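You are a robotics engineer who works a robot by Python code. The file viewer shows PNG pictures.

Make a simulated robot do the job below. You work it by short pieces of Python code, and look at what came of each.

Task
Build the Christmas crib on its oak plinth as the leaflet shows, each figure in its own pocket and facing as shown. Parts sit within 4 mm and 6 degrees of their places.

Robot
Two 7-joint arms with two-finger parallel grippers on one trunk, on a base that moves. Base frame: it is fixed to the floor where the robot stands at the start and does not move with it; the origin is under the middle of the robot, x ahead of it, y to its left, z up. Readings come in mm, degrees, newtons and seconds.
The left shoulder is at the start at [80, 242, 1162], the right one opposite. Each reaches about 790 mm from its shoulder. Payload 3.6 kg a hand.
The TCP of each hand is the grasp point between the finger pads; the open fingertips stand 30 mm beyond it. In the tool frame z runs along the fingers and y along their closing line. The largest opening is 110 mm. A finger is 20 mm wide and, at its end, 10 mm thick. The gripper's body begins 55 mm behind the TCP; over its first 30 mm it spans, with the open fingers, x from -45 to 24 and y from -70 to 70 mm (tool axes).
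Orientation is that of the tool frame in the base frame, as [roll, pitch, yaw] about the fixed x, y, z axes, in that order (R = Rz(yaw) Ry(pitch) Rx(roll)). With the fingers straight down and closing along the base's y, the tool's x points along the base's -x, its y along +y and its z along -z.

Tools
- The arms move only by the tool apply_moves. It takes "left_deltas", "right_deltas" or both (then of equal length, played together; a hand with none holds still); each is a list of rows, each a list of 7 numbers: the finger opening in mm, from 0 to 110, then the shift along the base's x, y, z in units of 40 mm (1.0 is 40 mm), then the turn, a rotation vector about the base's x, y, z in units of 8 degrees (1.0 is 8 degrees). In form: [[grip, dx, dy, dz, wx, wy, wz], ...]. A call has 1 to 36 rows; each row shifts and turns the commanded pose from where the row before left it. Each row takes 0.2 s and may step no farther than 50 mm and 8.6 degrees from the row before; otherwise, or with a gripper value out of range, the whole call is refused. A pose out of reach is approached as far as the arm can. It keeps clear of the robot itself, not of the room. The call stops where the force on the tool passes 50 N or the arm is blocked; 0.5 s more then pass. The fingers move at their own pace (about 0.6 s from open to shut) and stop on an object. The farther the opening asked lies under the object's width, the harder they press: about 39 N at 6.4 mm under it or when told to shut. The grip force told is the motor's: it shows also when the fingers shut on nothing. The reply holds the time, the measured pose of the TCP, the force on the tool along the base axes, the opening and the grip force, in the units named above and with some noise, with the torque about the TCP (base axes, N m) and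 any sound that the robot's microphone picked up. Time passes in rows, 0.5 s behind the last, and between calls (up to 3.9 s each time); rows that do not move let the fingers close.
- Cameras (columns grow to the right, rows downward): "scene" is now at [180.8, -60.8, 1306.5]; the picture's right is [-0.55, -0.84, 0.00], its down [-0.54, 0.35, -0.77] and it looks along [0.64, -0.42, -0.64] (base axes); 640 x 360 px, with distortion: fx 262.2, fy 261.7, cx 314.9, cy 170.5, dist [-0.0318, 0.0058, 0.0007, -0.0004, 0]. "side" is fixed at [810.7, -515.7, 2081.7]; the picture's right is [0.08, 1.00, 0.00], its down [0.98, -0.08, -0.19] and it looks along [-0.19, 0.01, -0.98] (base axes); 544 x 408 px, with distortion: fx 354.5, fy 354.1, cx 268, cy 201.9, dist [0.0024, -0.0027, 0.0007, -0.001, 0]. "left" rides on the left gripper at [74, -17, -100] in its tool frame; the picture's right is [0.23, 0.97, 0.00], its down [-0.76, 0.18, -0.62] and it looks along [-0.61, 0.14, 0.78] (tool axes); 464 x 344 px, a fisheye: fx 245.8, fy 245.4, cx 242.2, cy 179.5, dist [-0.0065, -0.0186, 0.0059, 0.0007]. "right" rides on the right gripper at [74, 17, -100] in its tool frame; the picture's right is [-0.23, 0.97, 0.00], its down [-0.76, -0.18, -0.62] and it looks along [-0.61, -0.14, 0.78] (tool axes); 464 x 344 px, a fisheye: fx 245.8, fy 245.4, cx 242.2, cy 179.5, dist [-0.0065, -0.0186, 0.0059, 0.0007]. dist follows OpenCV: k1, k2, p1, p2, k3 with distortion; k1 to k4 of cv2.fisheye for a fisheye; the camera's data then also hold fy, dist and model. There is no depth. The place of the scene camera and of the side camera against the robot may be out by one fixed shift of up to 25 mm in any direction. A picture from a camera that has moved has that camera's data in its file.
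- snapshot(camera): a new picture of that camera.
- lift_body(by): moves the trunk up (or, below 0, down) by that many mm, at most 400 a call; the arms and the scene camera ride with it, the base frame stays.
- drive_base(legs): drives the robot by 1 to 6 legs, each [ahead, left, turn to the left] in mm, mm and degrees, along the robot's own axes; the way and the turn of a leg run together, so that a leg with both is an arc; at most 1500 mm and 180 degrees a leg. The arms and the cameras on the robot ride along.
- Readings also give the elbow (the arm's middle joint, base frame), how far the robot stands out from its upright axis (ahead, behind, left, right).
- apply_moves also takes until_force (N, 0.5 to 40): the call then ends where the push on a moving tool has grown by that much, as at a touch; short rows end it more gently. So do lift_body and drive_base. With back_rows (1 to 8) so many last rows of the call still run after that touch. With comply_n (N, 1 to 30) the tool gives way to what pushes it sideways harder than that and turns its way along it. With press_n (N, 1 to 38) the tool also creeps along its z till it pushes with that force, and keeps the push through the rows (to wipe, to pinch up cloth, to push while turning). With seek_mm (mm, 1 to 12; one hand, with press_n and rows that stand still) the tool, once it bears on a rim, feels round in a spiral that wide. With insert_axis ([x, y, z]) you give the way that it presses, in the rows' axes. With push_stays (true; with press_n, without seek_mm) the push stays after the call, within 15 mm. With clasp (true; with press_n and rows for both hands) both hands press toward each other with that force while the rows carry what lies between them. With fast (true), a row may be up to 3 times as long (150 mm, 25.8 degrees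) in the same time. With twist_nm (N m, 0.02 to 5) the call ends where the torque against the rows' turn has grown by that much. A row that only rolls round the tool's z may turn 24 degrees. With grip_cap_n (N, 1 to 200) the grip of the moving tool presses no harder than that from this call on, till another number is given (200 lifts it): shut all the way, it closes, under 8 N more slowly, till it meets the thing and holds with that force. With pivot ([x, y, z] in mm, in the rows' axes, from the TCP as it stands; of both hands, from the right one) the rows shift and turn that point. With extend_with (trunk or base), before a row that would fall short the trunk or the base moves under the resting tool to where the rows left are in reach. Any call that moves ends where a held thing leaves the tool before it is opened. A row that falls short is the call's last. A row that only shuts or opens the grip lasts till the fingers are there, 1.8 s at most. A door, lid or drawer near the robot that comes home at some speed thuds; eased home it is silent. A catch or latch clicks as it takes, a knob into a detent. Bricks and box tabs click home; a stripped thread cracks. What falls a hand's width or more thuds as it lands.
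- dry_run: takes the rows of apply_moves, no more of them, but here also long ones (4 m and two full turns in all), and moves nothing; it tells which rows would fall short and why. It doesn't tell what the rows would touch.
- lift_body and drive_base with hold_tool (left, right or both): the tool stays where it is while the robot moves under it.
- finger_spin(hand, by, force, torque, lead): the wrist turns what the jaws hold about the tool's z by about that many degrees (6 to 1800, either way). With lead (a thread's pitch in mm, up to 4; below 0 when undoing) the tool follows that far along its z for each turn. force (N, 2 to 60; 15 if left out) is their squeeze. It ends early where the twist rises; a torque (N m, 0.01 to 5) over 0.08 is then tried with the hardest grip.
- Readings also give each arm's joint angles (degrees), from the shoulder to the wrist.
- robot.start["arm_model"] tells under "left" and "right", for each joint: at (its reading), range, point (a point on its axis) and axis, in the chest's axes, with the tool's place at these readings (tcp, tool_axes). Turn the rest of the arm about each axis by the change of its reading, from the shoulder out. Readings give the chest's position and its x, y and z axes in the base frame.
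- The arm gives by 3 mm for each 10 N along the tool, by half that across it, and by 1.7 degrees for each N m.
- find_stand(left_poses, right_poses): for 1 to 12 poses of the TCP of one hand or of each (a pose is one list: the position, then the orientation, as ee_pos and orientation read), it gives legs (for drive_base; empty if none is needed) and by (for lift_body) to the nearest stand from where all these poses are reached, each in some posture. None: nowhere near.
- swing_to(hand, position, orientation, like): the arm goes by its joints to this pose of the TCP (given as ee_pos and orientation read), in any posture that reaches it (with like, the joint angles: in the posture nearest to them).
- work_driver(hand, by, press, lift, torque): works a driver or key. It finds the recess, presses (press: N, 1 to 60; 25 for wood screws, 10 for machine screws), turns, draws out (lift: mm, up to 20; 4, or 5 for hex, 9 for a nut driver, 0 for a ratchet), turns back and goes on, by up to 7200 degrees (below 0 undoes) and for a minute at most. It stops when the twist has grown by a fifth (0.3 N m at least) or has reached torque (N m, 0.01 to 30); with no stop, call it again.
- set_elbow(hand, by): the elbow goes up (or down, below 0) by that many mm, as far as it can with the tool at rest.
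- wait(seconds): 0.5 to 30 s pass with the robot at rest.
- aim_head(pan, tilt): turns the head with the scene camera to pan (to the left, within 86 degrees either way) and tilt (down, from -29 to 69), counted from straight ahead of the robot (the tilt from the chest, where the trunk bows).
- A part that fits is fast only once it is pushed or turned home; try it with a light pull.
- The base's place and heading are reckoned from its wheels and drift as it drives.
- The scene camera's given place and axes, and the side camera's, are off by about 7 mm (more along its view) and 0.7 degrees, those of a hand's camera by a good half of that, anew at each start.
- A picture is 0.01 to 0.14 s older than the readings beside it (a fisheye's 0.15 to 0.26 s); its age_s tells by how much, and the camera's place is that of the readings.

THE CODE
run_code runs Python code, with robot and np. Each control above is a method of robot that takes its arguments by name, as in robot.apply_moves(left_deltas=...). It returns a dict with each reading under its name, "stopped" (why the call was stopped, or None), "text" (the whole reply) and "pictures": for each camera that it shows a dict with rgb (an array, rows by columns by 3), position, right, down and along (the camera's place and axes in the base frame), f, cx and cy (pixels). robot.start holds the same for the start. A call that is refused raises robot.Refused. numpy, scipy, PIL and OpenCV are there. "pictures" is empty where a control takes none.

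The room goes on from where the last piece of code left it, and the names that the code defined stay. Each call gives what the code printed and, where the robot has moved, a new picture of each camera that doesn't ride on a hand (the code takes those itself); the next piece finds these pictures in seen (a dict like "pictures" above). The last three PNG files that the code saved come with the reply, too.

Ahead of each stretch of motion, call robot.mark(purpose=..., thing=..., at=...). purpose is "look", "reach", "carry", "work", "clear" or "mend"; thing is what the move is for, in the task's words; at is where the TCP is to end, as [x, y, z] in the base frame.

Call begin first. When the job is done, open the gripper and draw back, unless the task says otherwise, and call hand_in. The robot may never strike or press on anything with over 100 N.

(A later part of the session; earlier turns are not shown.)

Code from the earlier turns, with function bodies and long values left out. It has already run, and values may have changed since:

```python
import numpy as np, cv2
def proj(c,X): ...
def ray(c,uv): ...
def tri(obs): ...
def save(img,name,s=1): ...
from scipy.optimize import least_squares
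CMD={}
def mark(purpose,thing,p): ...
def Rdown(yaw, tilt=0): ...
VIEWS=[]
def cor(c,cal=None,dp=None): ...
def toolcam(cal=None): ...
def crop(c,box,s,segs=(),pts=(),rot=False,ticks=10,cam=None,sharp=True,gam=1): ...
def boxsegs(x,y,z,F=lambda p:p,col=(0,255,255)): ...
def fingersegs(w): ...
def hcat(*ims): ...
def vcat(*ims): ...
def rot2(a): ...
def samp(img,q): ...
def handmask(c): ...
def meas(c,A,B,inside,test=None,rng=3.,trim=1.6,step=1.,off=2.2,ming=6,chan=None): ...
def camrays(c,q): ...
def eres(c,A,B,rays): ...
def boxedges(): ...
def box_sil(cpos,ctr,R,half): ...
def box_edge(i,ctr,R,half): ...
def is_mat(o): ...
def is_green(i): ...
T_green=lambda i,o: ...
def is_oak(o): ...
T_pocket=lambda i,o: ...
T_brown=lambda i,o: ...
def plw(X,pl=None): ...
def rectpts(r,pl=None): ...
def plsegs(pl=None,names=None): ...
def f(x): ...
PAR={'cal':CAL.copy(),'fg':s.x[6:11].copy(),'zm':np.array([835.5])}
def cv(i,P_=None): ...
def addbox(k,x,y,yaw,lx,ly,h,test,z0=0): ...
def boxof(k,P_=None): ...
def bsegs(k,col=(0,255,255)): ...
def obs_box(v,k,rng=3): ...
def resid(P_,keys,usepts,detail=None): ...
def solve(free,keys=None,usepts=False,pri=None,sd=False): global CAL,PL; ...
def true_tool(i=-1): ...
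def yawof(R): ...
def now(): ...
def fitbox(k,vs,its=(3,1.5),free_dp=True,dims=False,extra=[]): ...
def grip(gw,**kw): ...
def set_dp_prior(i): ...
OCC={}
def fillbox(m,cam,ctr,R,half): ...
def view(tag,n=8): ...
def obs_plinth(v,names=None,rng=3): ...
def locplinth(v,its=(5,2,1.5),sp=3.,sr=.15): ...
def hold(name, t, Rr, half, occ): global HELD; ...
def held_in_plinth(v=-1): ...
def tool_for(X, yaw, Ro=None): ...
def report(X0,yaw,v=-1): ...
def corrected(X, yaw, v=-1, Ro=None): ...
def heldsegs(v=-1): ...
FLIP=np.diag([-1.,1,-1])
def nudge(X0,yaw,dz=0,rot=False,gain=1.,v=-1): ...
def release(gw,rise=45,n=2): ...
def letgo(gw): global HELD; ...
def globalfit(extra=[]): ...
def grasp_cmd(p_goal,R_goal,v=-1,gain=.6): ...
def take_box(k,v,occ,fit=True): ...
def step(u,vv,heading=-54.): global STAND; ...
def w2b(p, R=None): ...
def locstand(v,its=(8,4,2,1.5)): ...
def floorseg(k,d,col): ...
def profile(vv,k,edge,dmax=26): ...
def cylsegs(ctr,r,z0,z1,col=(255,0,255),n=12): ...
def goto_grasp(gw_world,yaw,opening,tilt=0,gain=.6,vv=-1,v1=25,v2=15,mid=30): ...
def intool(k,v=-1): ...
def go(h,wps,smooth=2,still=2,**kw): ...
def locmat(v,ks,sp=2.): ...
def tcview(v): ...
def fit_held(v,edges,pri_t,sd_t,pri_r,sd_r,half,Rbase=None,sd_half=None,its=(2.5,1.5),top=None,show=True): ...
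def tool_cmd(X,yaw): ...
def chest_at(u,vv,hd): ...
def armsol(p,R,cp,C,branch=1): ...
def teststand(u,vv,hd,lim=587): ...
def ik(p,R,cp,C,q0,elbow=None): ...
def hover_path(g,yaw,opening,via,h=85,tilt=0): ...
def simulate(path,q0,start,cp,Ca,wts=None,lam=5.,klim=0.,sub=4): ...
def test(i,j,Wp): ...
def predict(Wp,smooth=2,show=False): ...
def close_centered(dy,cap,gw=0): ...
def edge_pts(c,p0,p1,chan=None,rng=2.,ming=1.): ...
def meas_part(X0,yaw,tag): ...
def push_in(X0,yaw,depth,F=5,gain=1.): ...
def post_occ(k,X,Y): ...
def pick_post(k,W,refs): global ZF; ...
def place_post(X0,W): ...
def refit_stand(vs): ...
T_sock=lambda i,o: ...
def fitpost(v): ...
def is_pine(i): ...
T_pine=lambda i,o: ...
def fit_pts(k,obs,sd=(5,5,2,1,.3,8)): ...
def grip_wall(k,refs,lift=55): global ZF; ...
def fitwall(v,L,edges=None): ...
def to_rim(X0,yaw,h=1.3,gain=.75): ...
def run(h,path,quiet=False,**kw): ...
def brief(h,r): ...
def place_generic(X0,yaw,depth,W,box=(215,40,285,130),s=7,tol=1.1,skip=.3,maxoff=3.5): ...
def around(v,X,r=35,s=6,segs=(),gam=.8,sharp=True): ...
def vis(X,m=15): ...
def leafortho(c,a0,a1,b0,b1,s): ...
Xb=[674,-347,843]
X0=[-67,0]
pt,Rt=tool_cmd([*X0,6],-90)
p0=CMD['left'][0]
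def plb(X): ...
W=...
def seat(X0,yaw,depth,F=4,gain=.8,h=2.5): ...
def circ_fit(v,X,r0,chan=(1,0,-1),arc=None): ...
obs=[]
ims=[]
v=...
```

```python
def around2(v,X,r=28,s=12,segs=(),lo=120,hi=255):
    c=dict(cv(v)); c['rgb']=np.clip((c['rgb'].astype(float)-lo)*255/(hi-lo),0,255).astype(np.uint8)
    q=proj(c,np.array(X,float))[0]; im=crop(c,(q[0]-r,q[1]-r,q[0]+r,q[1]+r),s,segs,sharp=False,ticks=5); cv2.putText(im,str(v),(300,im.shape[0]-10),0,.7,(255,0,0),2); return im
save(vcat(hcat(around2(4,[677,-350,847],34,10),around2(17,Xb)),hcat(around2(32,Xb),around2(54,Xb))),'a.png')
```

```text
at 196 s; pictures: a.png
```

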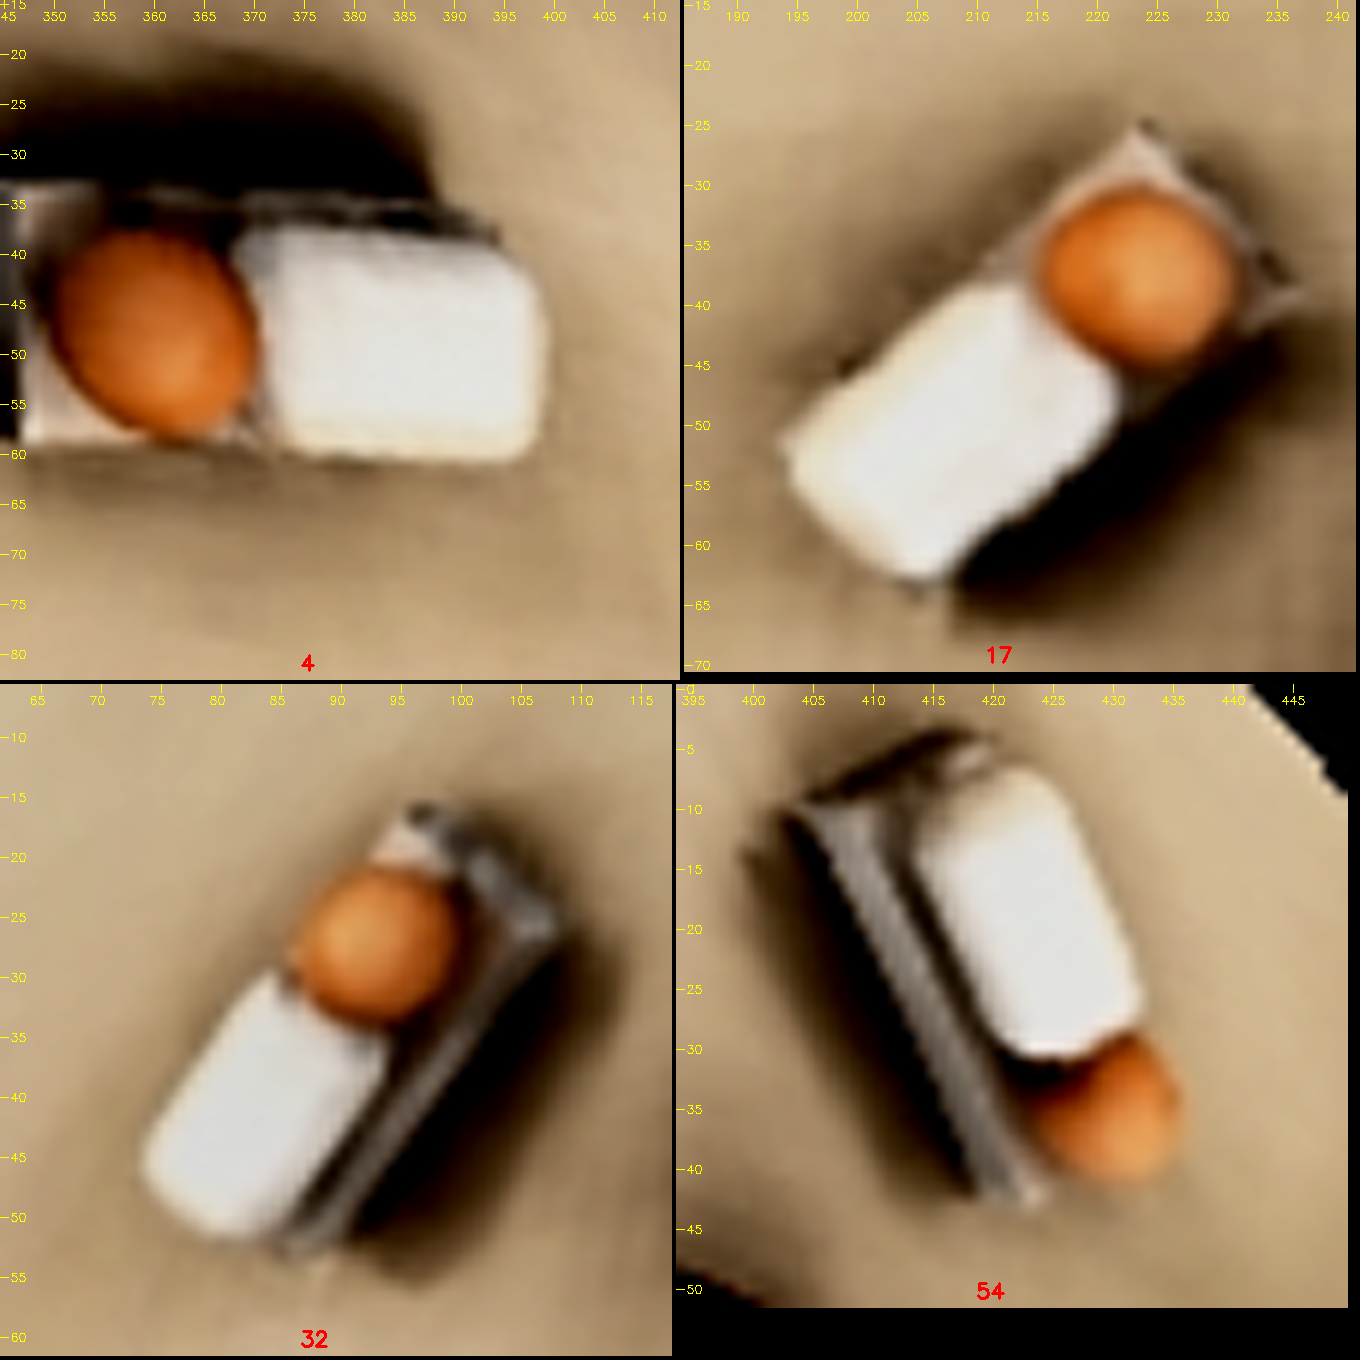

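```python
fit_pts('baby',[(4,(1,1,1),(346.5,58.5)),(4,(1,-1,1),(346.5,33)),(4,(-1,-1,1),(394.5,38)),(17,(1,1,1),(223.5,25.5)),(17,(1,-1,1),(237.5,39.5)),(32,(1,1,1),(96.3,16.3)),(32,(1,-1,-1),(108.5,26.5)),(32,(-1,-1,-1),(88,53.8)),(54,(-1,-1,-1),(403.5,10)),(54,(1,-1,-1),(419,42.5)),(54,(1,-1,1),(424,43.3)),(54,(-1,1,1),(420.5,4.5))],sd=(5,5,10,5,5,5))
b=PAR['b_baby']; Rb=rot2(b[2]); print('head in base',Rb.T@(np.array([668.57,-339.81,849.75])-[b[0],b[1],836.5]))
# body: rounded box silhouette fit
def sdf_rb(P,c,h,r): 
    q=np.abs(P-c)-(h-r); return np.linalg.norm(np.maximum(q,0),axis=-1)+np.minimum(q.max(-1),0)-r
sil={4:[(380,60.7),(388,60.9),(394,61),(397.5,59.5),(399.2,53),(399.3,46),(397.5,41.5),(380,37.5),(386,38)],17:[(200,45.7),(205,41.5),(194.3,53),(197,58.3),(201,61.3),(205,62.8),(208,61.5)],32:[(82,32),(78,38),(73.8,44.5),(74.5,48.5),(78,51.3),(81,52)],54:[(423,6.5),(426.5,10),(429,17),(432.3,25),(431,28.5)]}
def f(x):
    r=[]
    for v,pts in sil.items():
        c=cv(v); D=ray(c,np.array(pts,float)); o=Rb.T@(c['position']-[b[0],b[1],836.5]); D=D@Rb
        t=np.arange(100,280,.2)
        for d in D: r.append(sdf_rb(o+t[:,None]*d,np.array([x[0],0,x[1]]),x[2:5],x[5]).min())
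    return np.r_[r,(x[0]+x[2]-4)*.5,(x[1]-x[4]-6)*.5,(x[5]-3)*.1]
s=least_squares(f,[-5,13,9,6,6,3.],diff_step=1e-3); print(s.x,np.round(s.fun,1)); BABYB=s.x
def babysegs(F):
    x=BABYB; return boxsegs((x[0]-x[2],x[0]+x[2]),(-x[3],x[3]),(x[1]-x[4],x[1]+x[4]),F,(255,0,255))
Fb=lambda q:np.array([b[0],b[1],836.5])+Rb@q
save(vcat(hcat(around2(4,[677,-350,847],34,10,bsegs('baby')+babysegs(Fb)),around2(17,Xb,segs=bsegs('baby')+babysegs(Fb))),hcat(around2(32,Xb,segs=bsegs('baby')+babysegs(Fb)),around2(54,Xb,segs=bsegs('baby')+babysegs(Fb)))),'a.png')
```

```text
baby [ 675.   -346.92  129.84   30.95   14.13    8.42] [-0.2 -0.5 -0.3 -0.1  0.3 -0.4  0.8 -0.3 -0.9 -0.3 -1.7  0.1  1.1 -1.2  1.4 -2.1 -0.2 -1.2 -1.3 -1.1 -0.7  0.  -0.1 -0.7]
head in base [ 9.58  0.38 13.25]
[-5.17 11.32 10.07  6.35  5.22  3.98] [ 0.4  0.2  0.   0.3  0.2  0.1  0.3 -0.2 -0.1  0.1  0.1 -0.   0.2 -0.4  0.2  0.4 -0.6 -0.7 -0.4  0.1 -0.3 -0.4  0.   0.3 -0.1  0.2  0.2  0.5  0.1  0.1]
at 196 s; pictures: a.png
```

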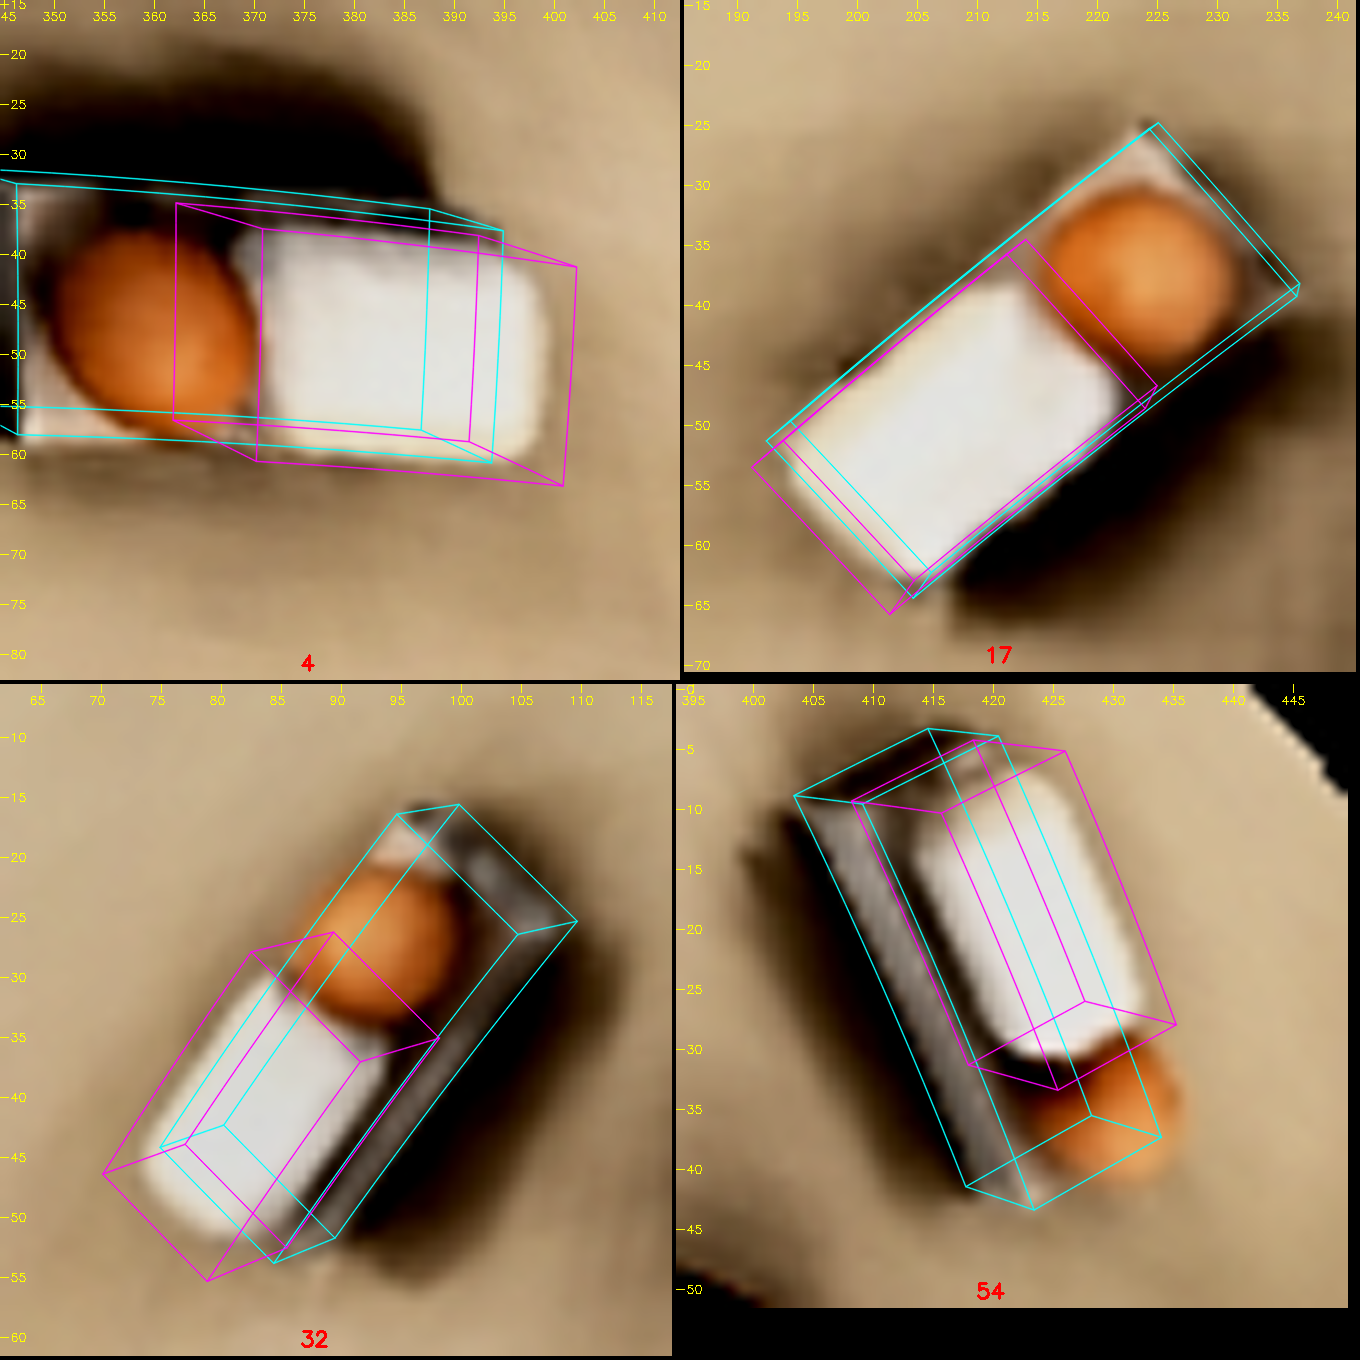

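```python
def mg_tool_segs(v,zs):
    p,R=true_tool(v); H=VIEWS[62]['held']; F=lambda q:p+R@(H['t']+H['R']@np.array(q,float))
    S=[]
    for z,col in zs:
        Q=[F((x,y,z)) for x,y in((-17.9,-9.9),(17.9,-9.9),(17.9,9.9),(-17.9,9.9))]
        S+=[(Q[i],Q[(i+1)%4],col) for i in range(4)]
    return S
zs=[(20,(0,255,255)),(15,(255,0,255)),(12,(255,0,0))]
def mg_w_segs(zs):
    b=np.array([780.9,-238.9,101.4]); F=lambda q:np.array([b[0],b[1],836.5])+rot2(b[2])@np.array(q,float); S=[]
    for z,col in zs:
        Q=[F((x,y,z)) for x,y in((-17.9,-9.9),(17.9,-9.9),(17.9,9.9),(-17.9,9.9))]
        S+=[(Q[i],Q[(i+1)%4],col) for i in range(4)]
    return S
save(vcat(hcat(crop(cv(61),(205,140,275,190),10,mg_tool_segs(61,zs),gam=.6),crop(cv(61),(205,140,275,190),10,[],gam=.6)),hcat(around(48,[781,-238,852],32,11,mg_w_segs(zs),gam=.6),around(42,[781,-238,852],28,12,mg_w_segs(zs),gam=.6))),'a.png')
```

```text
at 196 s; pictures: a.png
```

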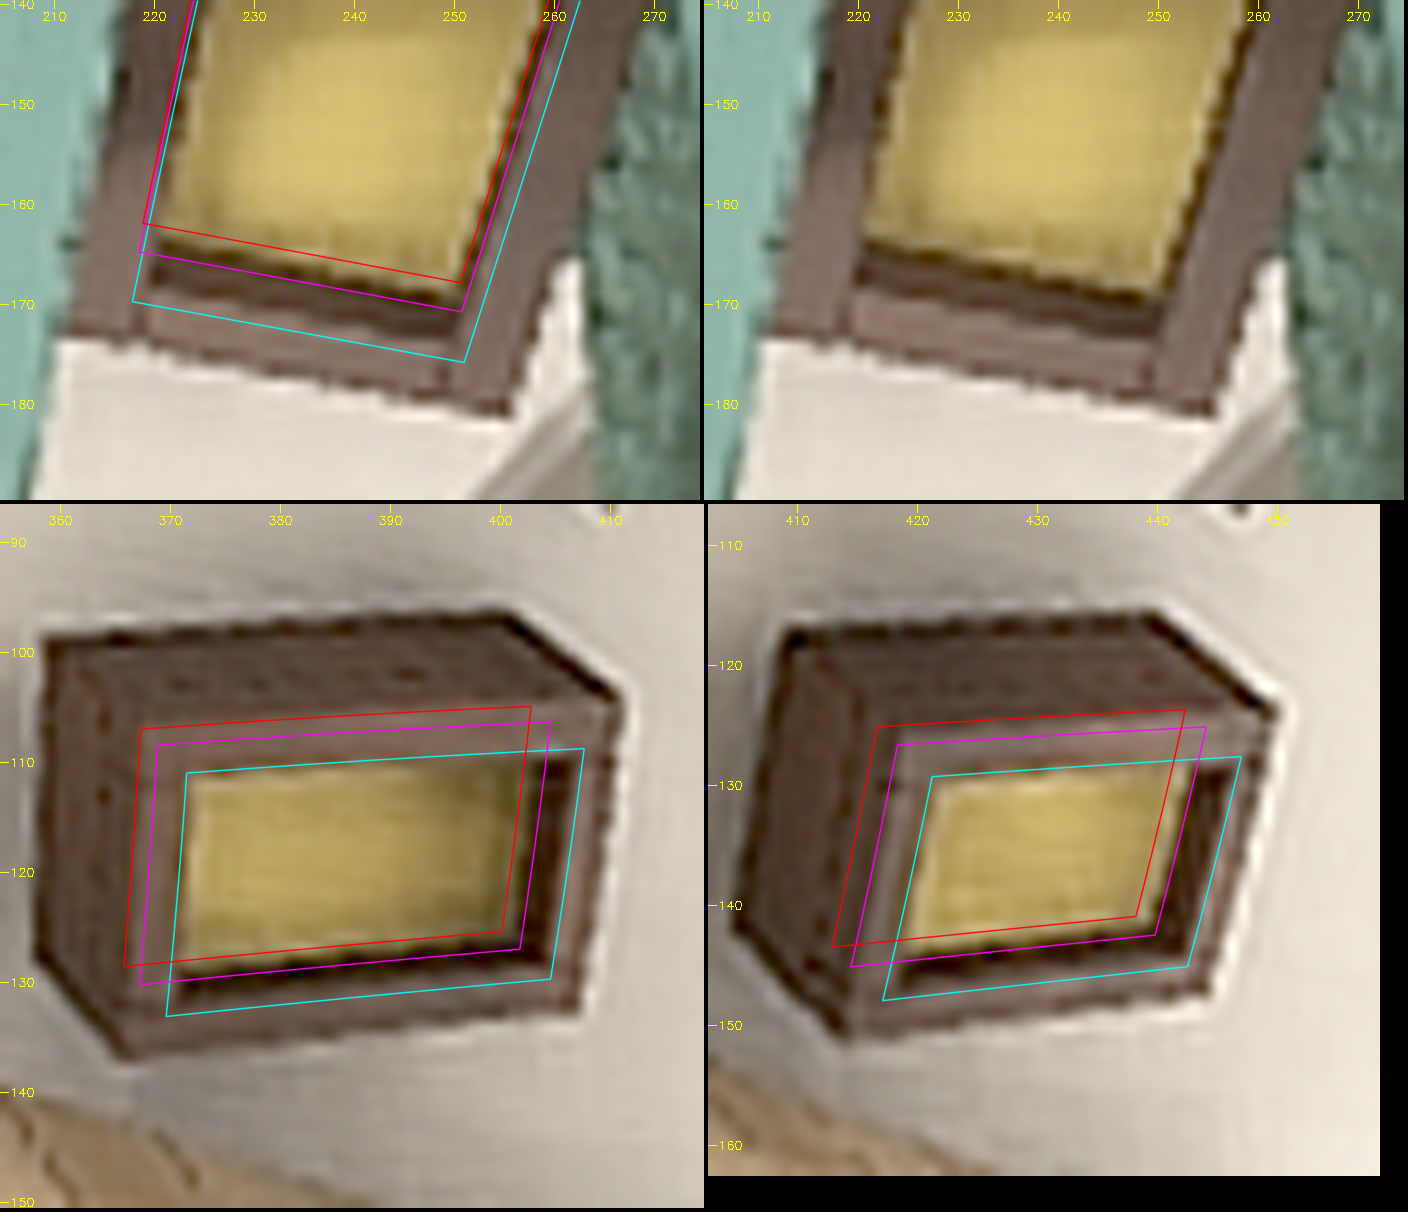

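```python
p0=CMD['left'][0]
mark('clear','manger',p0+[0,0,40])
letgo(36)
OCC['manger']=[(np.array([-67,0,7.]),np.eye(3),np.array([15,23,9.]))]
v=view('manger released'); locplinth(v); vM=v
b=PAR['b_baby']
gp,gR=w2b(np.array([b[0],b[1],836.5+36.0]),Rdown(b[2]-180))
W=[dict(p=p0+[0,0,35],v=22),dict(p=plb([-88,30,100]),v=35),dict(p=plb([-100,115,120]),g=30,v=45),dict(p=[660,-580,965],R=gR,g=26,v=45),dict(p=gp+[0,-40,78],v=42),dict(p=gp+[0,0,42],v=30),dict(p=gp,v=16)]
o=predict(W)
mark('reach','baby',gp)
r=go('left',W)
v=view('at baby'); locmat(v,['beam2','sockB','sockC','sockD','sheep']); intool('baby')
save(hcat(crop(cv(v),(0,0,464,230),2,bsegs('baby')+bsegs('sheep')+bsegs('sockC')+bsegs('sockD')+bsegs('beam2'),ticks=20),around2(v,[b[0],b[1],845],40,9,bsegs('baby'),lo=60)),'a.png')
save(crop(cv(vM),(180,60,320,200),7,plsegs(),gam=.6),'b.png')
```

```text
t=196.6 stop=None p=[ 674.  -873.8  877.3] err=[-0.87  0.21  0.4 ] rerr=[-0.08  0.2   0.29] F=[-0.16, -0.12, 0.34] tq=[-0.05, 0.01, -0.02] w=36.2 gf=0.0
   q [-53.3, 117.2, 34.0, 93.1, 121.0, -68.5, 14.8] elb [646.4, -624.3, 1213.9]
view 64 manger released
  loc n=292 rms=0.18px dp-prior [ 0.48 -0.74 -0.9  -0.01  0.11 -0.  ] sd [0.13 0.09 0.28 0.14 0.21 0.05]
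  predict: arm-leaflet 158 hand-leaflet 74 lowest elbow 950 miss 0.0 end q [ -30.   22.   92.  103.  118. -162.   24.] [ 409. -361.  950.]
t=201.6 stop=None p=[ 674.1 -344.7  872.6] err=[-0.53  0.67  0.1 ] rerr=[-0.35  0.1   0.3 ] F=[0.27, -0.18, -0.12] tq=[0.02, 0.04, 0.0] w=25.8 gf=0.1
   q [-41.3, 21.8, 87.3, 102.1, 109.7, -139.3, 12.1] elb [396.1, -325.6, 985.9]
view 65 at baby
  locmat 65 [316, 65, 77, 27, 13] [ 0.09 -0.43  0.17  0.12 -0.18 -0.08] sd [0.11 0.09 0.15]
  underside in tool [ 0.25  0.02 36.84] rot [  0.25  -0.16 179.79] tcp [ 675.13 -347.    873.36]
at 202 s; pictures: scene, side, a.png, b.png
```

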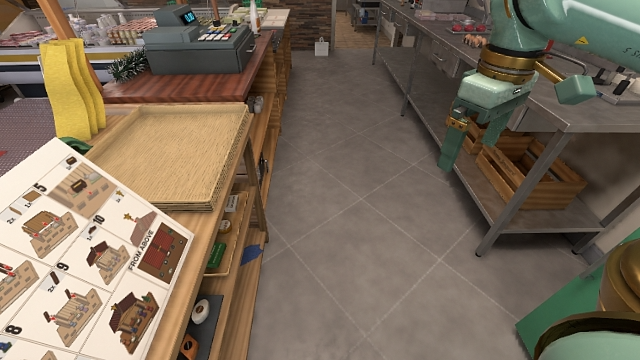

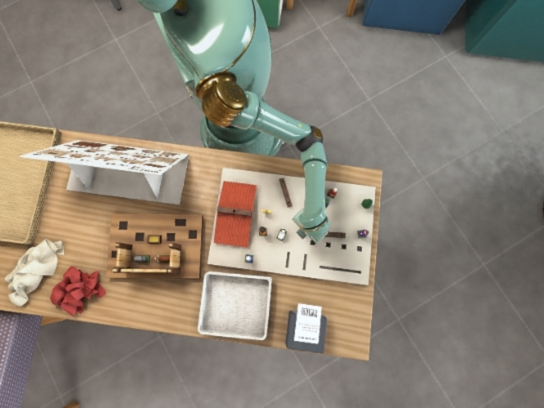

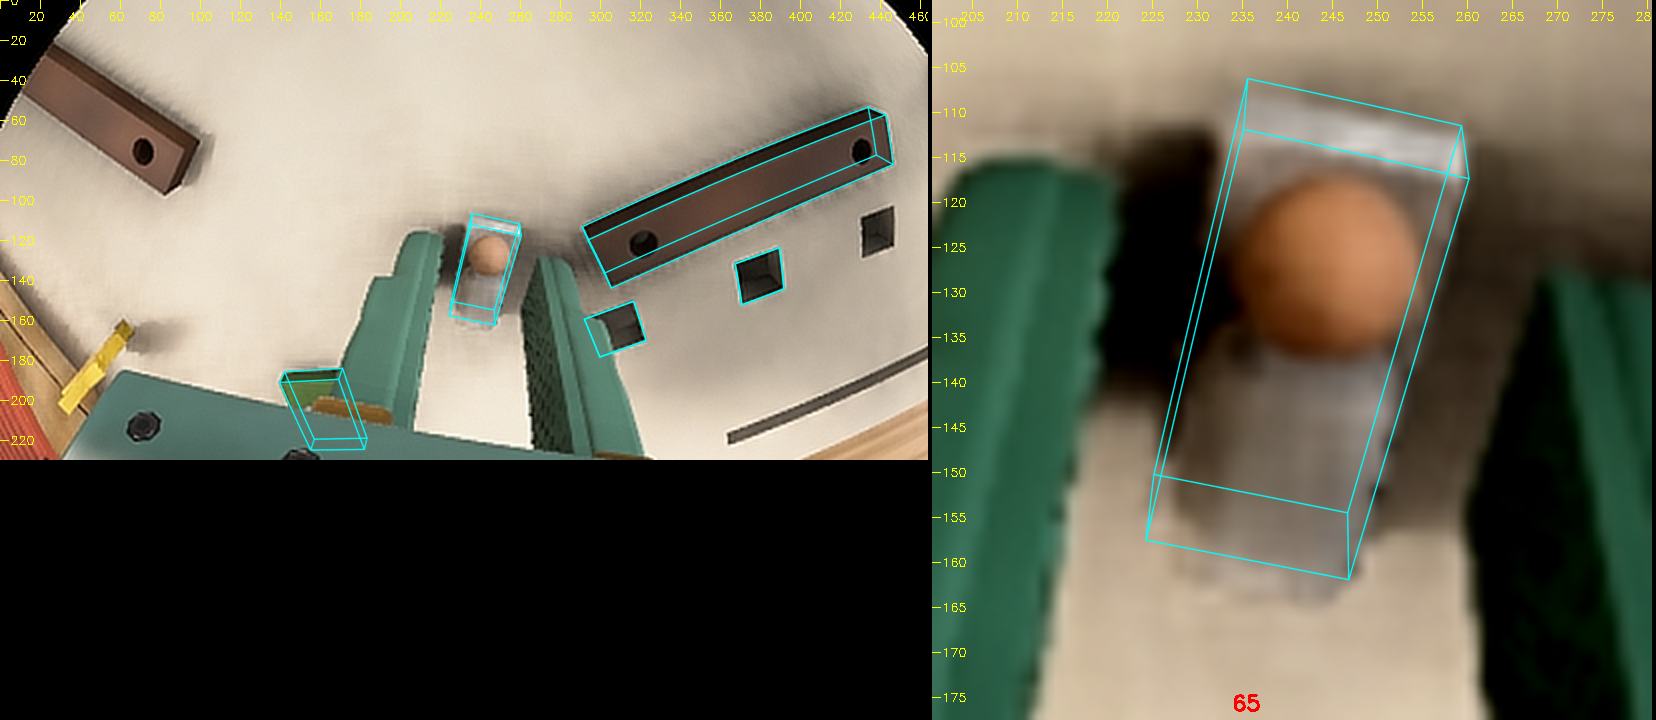

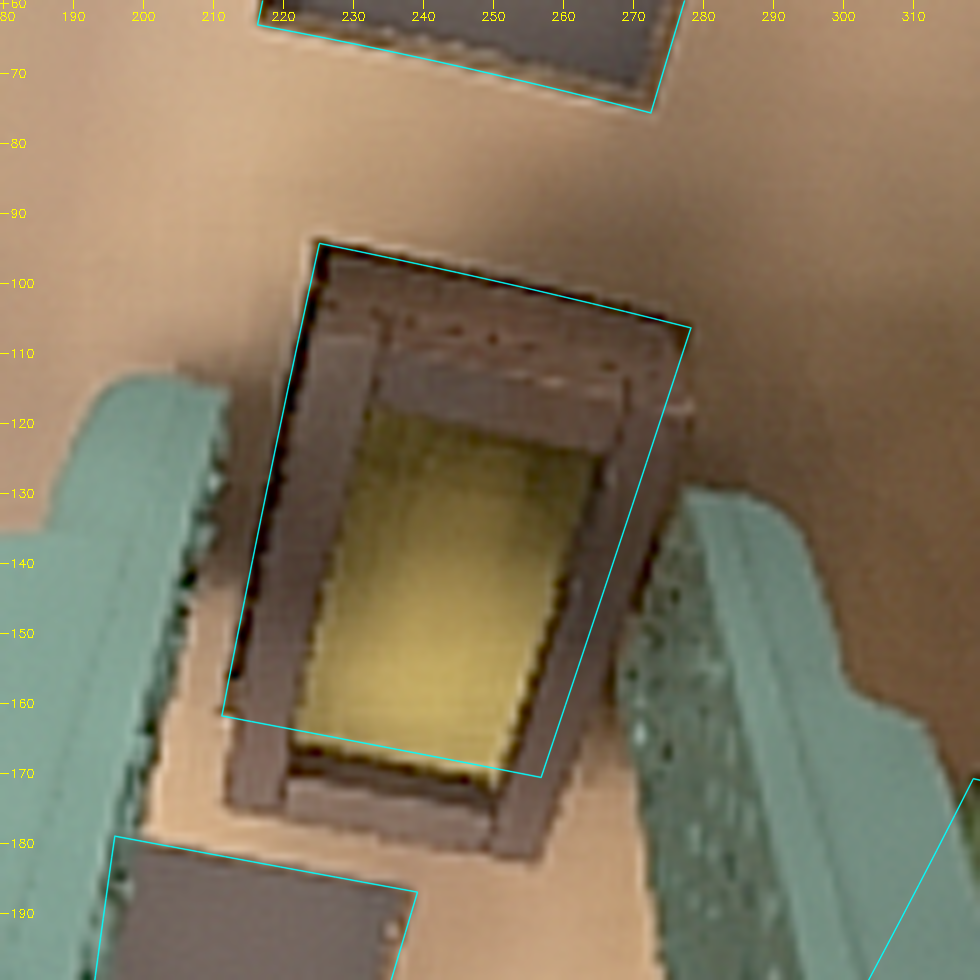

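```python
r=close_centered(0,15)
v=view('baby gripped'); locmat(v,['beam2','sockB','sockC','sockD','sheep'])
PAR['b_baby'][3:6]=[30,14,6]; intool('baby')
save(hcat(around2(v-1,[b[0],b[1],845],40,9,bsegs('baby'),lo=40),around2(v,[b[0],b[1],845],40,9,bsegs('baby'),lo=40)),'a.png')
```

```text
t=202.6 stop=None p=[ 674.3 -345.   872.9] err=[-0.33  0.37  0.4 ] rerr=[-0.35  0.1   0.3 ] F=[0.27, 0.22, 0.31] tq=[0.02, -0.01, 0.02] w=14.5 gf=13.5
   q [-41.4, 21.9, 87.2, 102.2, 109.7, -139.3, 12.2] elb [395.4, -325.5, 991.4]
view 66 baby gripped
  locmat 66 [318, 65, 77, 39, 29] [ 0.19  0.27 -0.08  0.02 -0.24 -0.1 ] sd [0.1  0.09 0.15]
  underside in tool [ 0.21 -0.48 36.89] rot [  0.41  -0.14 179.82] tcp [ 675.44 -346.61  873.41]
at 203 s; pictures: scene, side, a.png
```

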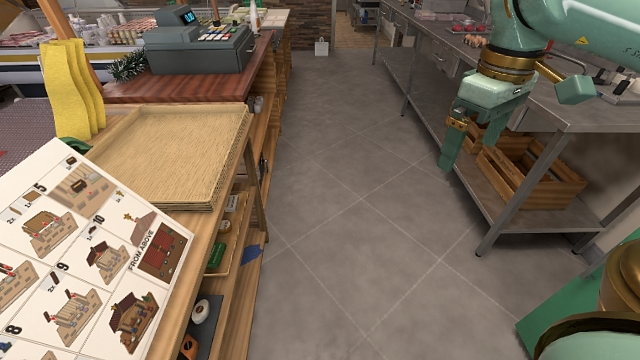

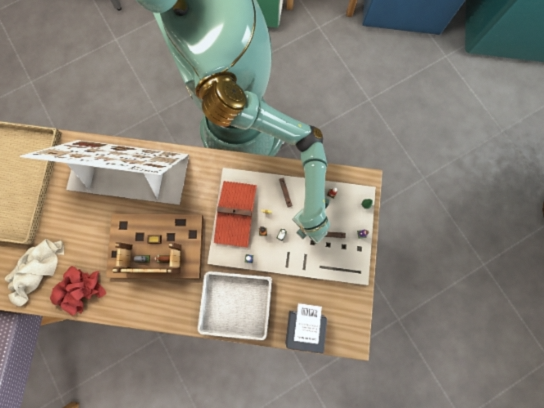

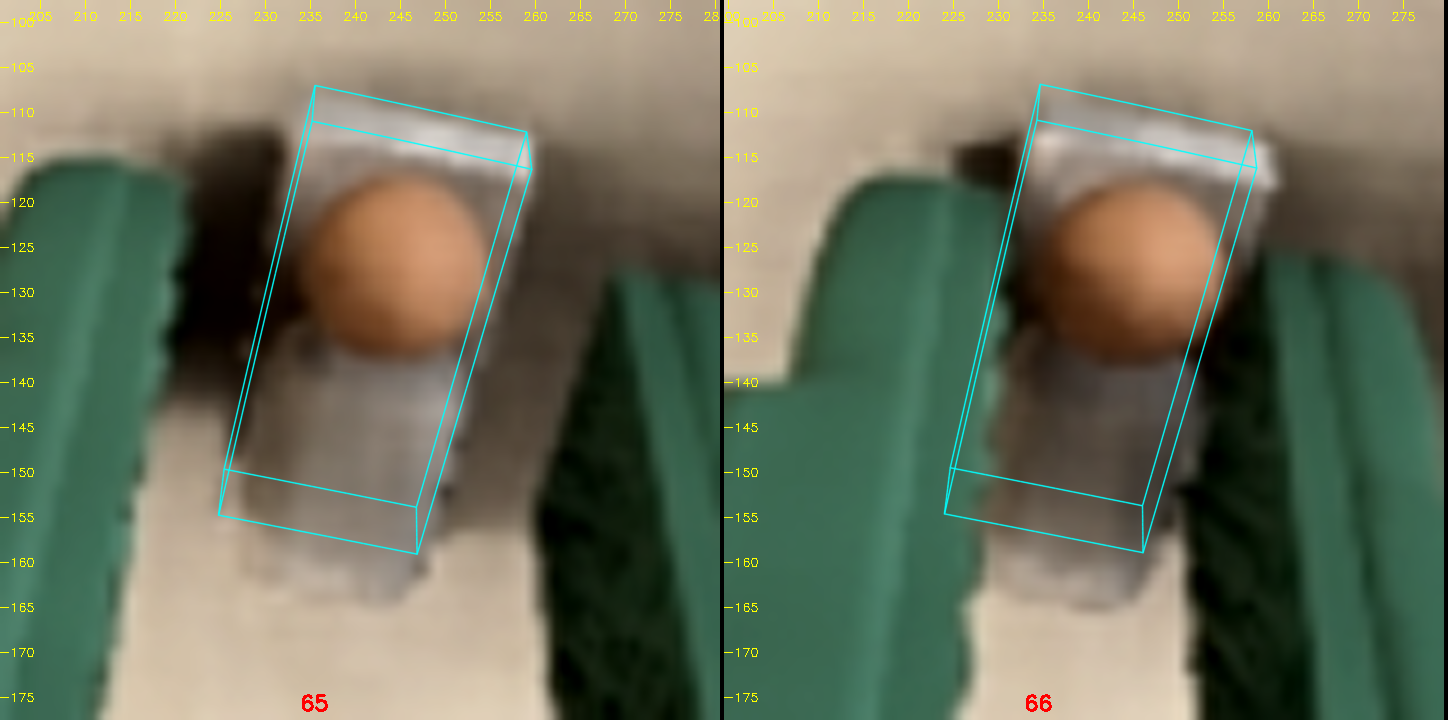

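```python
FL180=FLIP@rot2(180)
hold('baby',[-0.2,0,36.9],FL180,[15,7.5,4],[([0,0,9],[16,8.5,10])])
X0=[-67,0]; pt,Rt=tool_cmd([*X0,20],90); print(pt)
p0=CMD['left'][0]
mark('carry','baby',pt-[0,0,11])
r=go('left',[dict(p=p0+[0,0,4],v=4),dict(p=p0+[0,0,20],v=12)],smooth=1)
v=view('baby lifted')
save(hcat(crop(cv(v-1),(205,98,285,178),9,heldsegs(v-1),gam=.7,ticks=5),crop(cv(v),(205,98,285,178),9,heldsegs(v),gam=.7,ticks=5)),'a.png')
```

```text
[ 674.45 -874.01  902.22]
t=203.9 stop=None p=[ 674.3 -344.5  893.1] err=[-0.33  0.87  0.6 ] rerr=[-0.35  0.1   0.3 ] F=[0.35, 0.04, 0.1] tq=[0.03, -0.02, -0.02] w=14.1 gf=13.0
   q [-45.9, 22.8, 88.3, 103.6, 114.2, -138.8, 14.6] elb [397.0, -314.7, 1006.1]
view 67 baby lifted
at 204 s; pictures: scene, side, a.png
```

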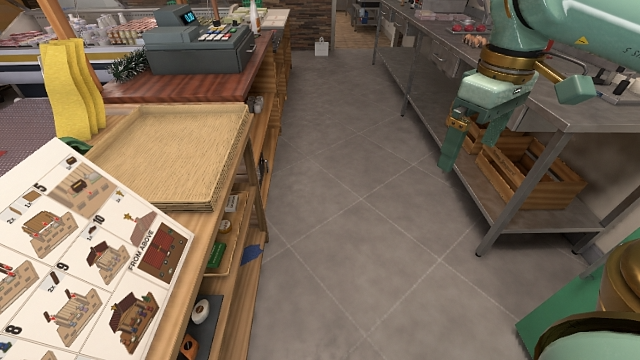

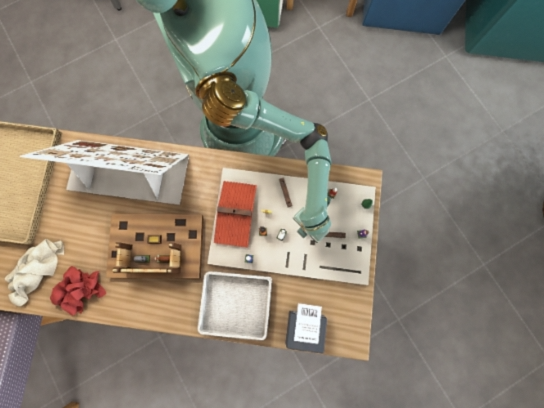

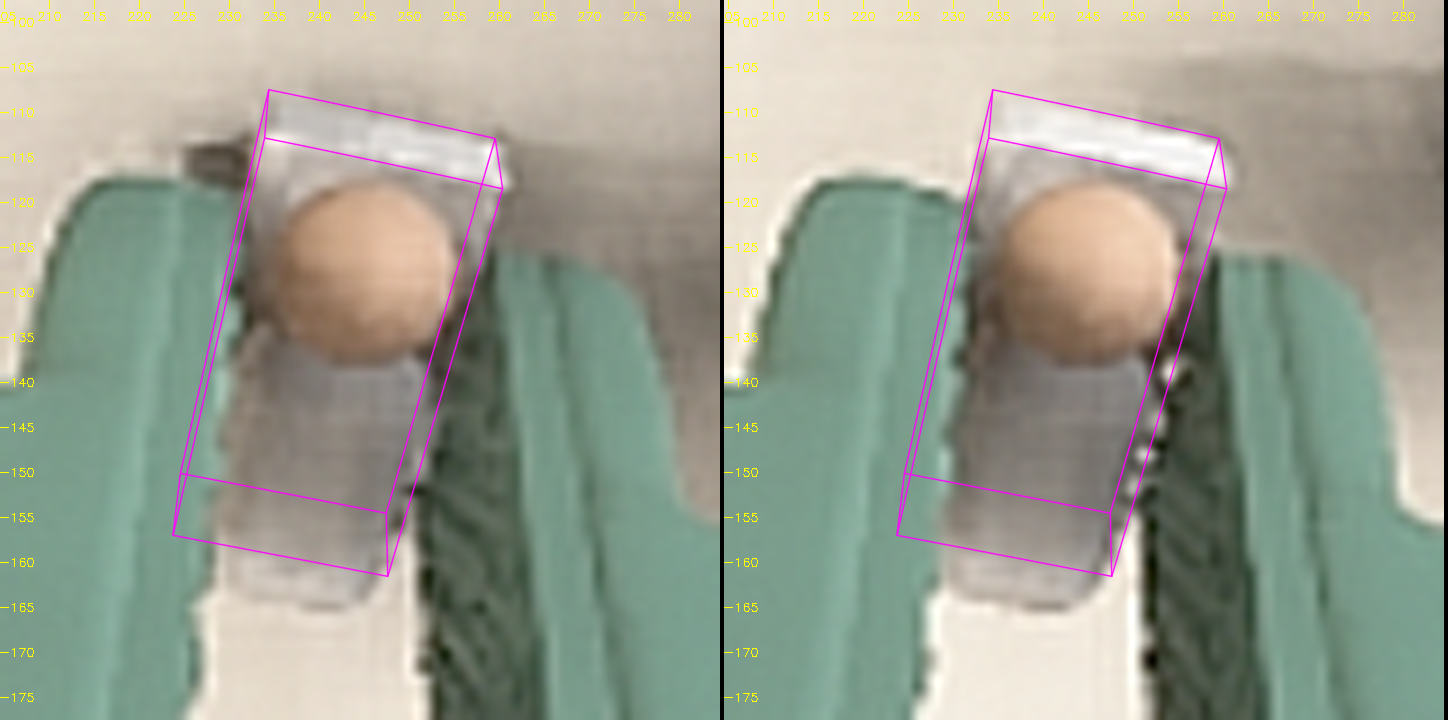

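```python
def fit_rect_pl(v,corners,half,x0):
    def f(x): return np.concatenate([proj(cv(v),plw(np.r_[x[:2],0]+rot2(x[3])@np.array([a*half[0],b_*half[1],x[2]])))[0]-q for (a,b_),q in corners])
    s=least_squares(f,x0); print('rect',s.x,np.round(s.fun,1)); return s.x
mg=fit_rect_pl(64,[((-1,-1),(211.3,175.2)),((1,-1),(256.9,182.6)),((1,1),(278.7,117.6)),((-1,1),(223.8,106.8))],(13.8,21.8),[-67,0,14,0])
X0=[mg[0],mg[1]]; pt,Rt=tool_cmd([*X0,mg[2]+5],90)
p0=CMD['left'][0]
W=[dict(p=p0+[0,-5,25],v=22),dict(p=p0+[0,-60,68],v=35),dict(p=[670,-600,970],R=Rt,v=42),dict(p=plb([-100,110,125]),v=42),dict(p=plb([-85,25,108]),v=35),dict(p=pt+[0,0,28],v=25),dict(p=pt,v=12)]
o=predict(W)
```

```text
rect [-66.96  -0.19  14.08   1.03] [ 0.  -0.1  0.2  0.4 -0.5  0.1  0.2 -0.3]
  predict: arm-leaflet 161 hand-leaflet 75 lowest elbow 1012 miss 0.0 end q [-64. 110.  55.  94. 119. -83.  21.] [ 651. -599. 1186.]
at 204 s; pictures: none, as the robot has not moved
```

```python
pt,Rt=tool_cmd([*X0,mg[2]+5],90.6)
W[-1]['p']=pt; W[-2]['p']=pt+[0,0,28]; W[2]['R']=Rt
r=go('left',W)
v=view('baby over manger'); locplinth(v); X,e=report(X0,90.6)
def mgsegs():
    F=lambda q:plw(np.r_[mg[:2],0]+rot2(mg[3])@np.array(q,float)); S=[]
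    for hx,hy in((13.8,21.8),(8.8,16.8)):
        Q=[F((a*hx,b_*hy,mg[2])) for a,b_ in((-1,-1),(1,-1),(1,1),(-1,1))]; S+=[(Q[i],Q[(i+1)%4],(0,255,0)) for i in range(4)]
    return S
save(hcat(crop(cv(v),(195,80,295,190),8,heldsegs()+mgsegs(),gam=.7),crop(cv(v),(195,80,295,190),8,[],gam=.7)),'a.png')
```

```text
t=208.7 stop=None p=[ 674.7 -874.2  900.8] err=[ 0.22  0.   -0.49] rerr=[-0.19  0.11  0.03] F=[-0.02, -0.49, -0.07] tq=[0.0, -0.01, 0.0] w=14.1 gf=13.3
   q [-52.0, 115.2, 37.5, 94.0, 122.1, -74.6, 17.6] elb [647.7, -614.5, 1215.3]
view 68 baby over manger
  loc n=228 rms=0.16px dp-prior [-0.55 -1.66 -0.01 -0.09  0.01  0.04] sd [0.16 0.18 0.4  0.18 0.15 0.06]
  part off by [-0.82 -2.33 18.38] rot [-0.21  0.1   0.07]
at 209 s; pictures: scene, side, a.png
```

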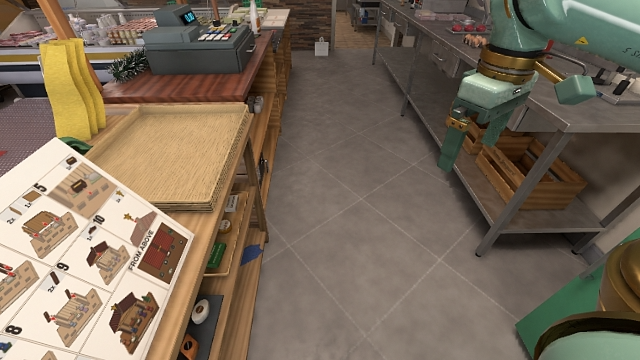

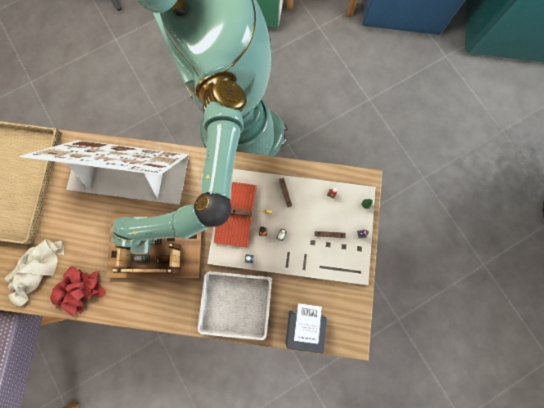

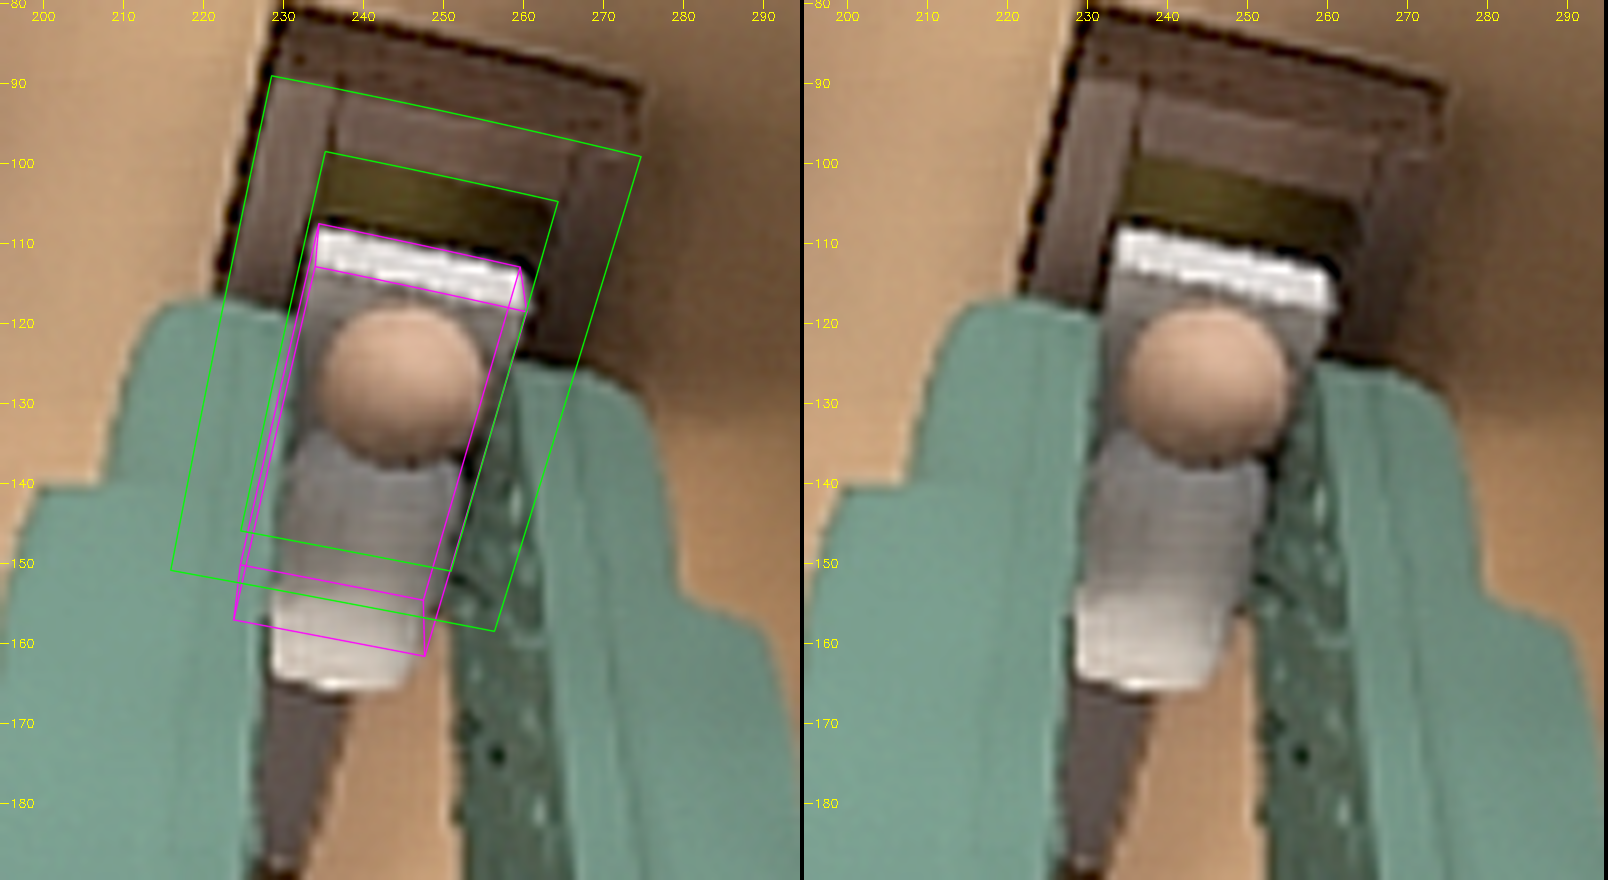

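```python
X,e=to_rim(X0,90.6,h=mg[2]+1.5,gain=.85)
im=crop(cv(len(VIEWS)-1),(195,80,295,190),8,heldsegs()+mgsegs(),gam=.7)
if np.abs(X[:2]-X0).max()<1.0:
    w=nudge(X0,90.6,-.5,gain=.6); p1=w['p']
    r=go('left',[dict(p=p1,v=1.5),dict(p=p1+[0,0,-(X[2]-mg[2])-9],v=1.5)],smooth=0,until_force=2.5)
    X,e=meas_part(X0,90.6,'baby down')
save(hcat(im,crop(cv(len(VIEWS)-1),(195,80,295,190),8,mgsegs(),gam=.7)),'a.png')
```

```text
t=209.5 stop=None p=[ 674.9 -872.   899. ] err=[-0.42  0.28  0.51] rerr=[-0.09  0.11  0.09] F=[-0.26, 0.1, -0.29] tq=[0.05, 0.0, 0.01] w=14.1 gf=13.2
   q [-52.1, 114.8, 37.3, 94.1, 121.7, -74.4, 17.4] elb [648.1, -612.7, 1214.0]
view 69 at rim
  loc n=237 rms=0.19px dp-prior [ 0.33 -0.94  0.03 -0.    0.07  0.15] sd [0.18 0.14 0.32 0.15 0.17 0.06]
  part off by [ 0.29  1.01 16.68] rot [-0.09  0.18  0.24]
at 210 s; pictures: scene, side, a.png
```

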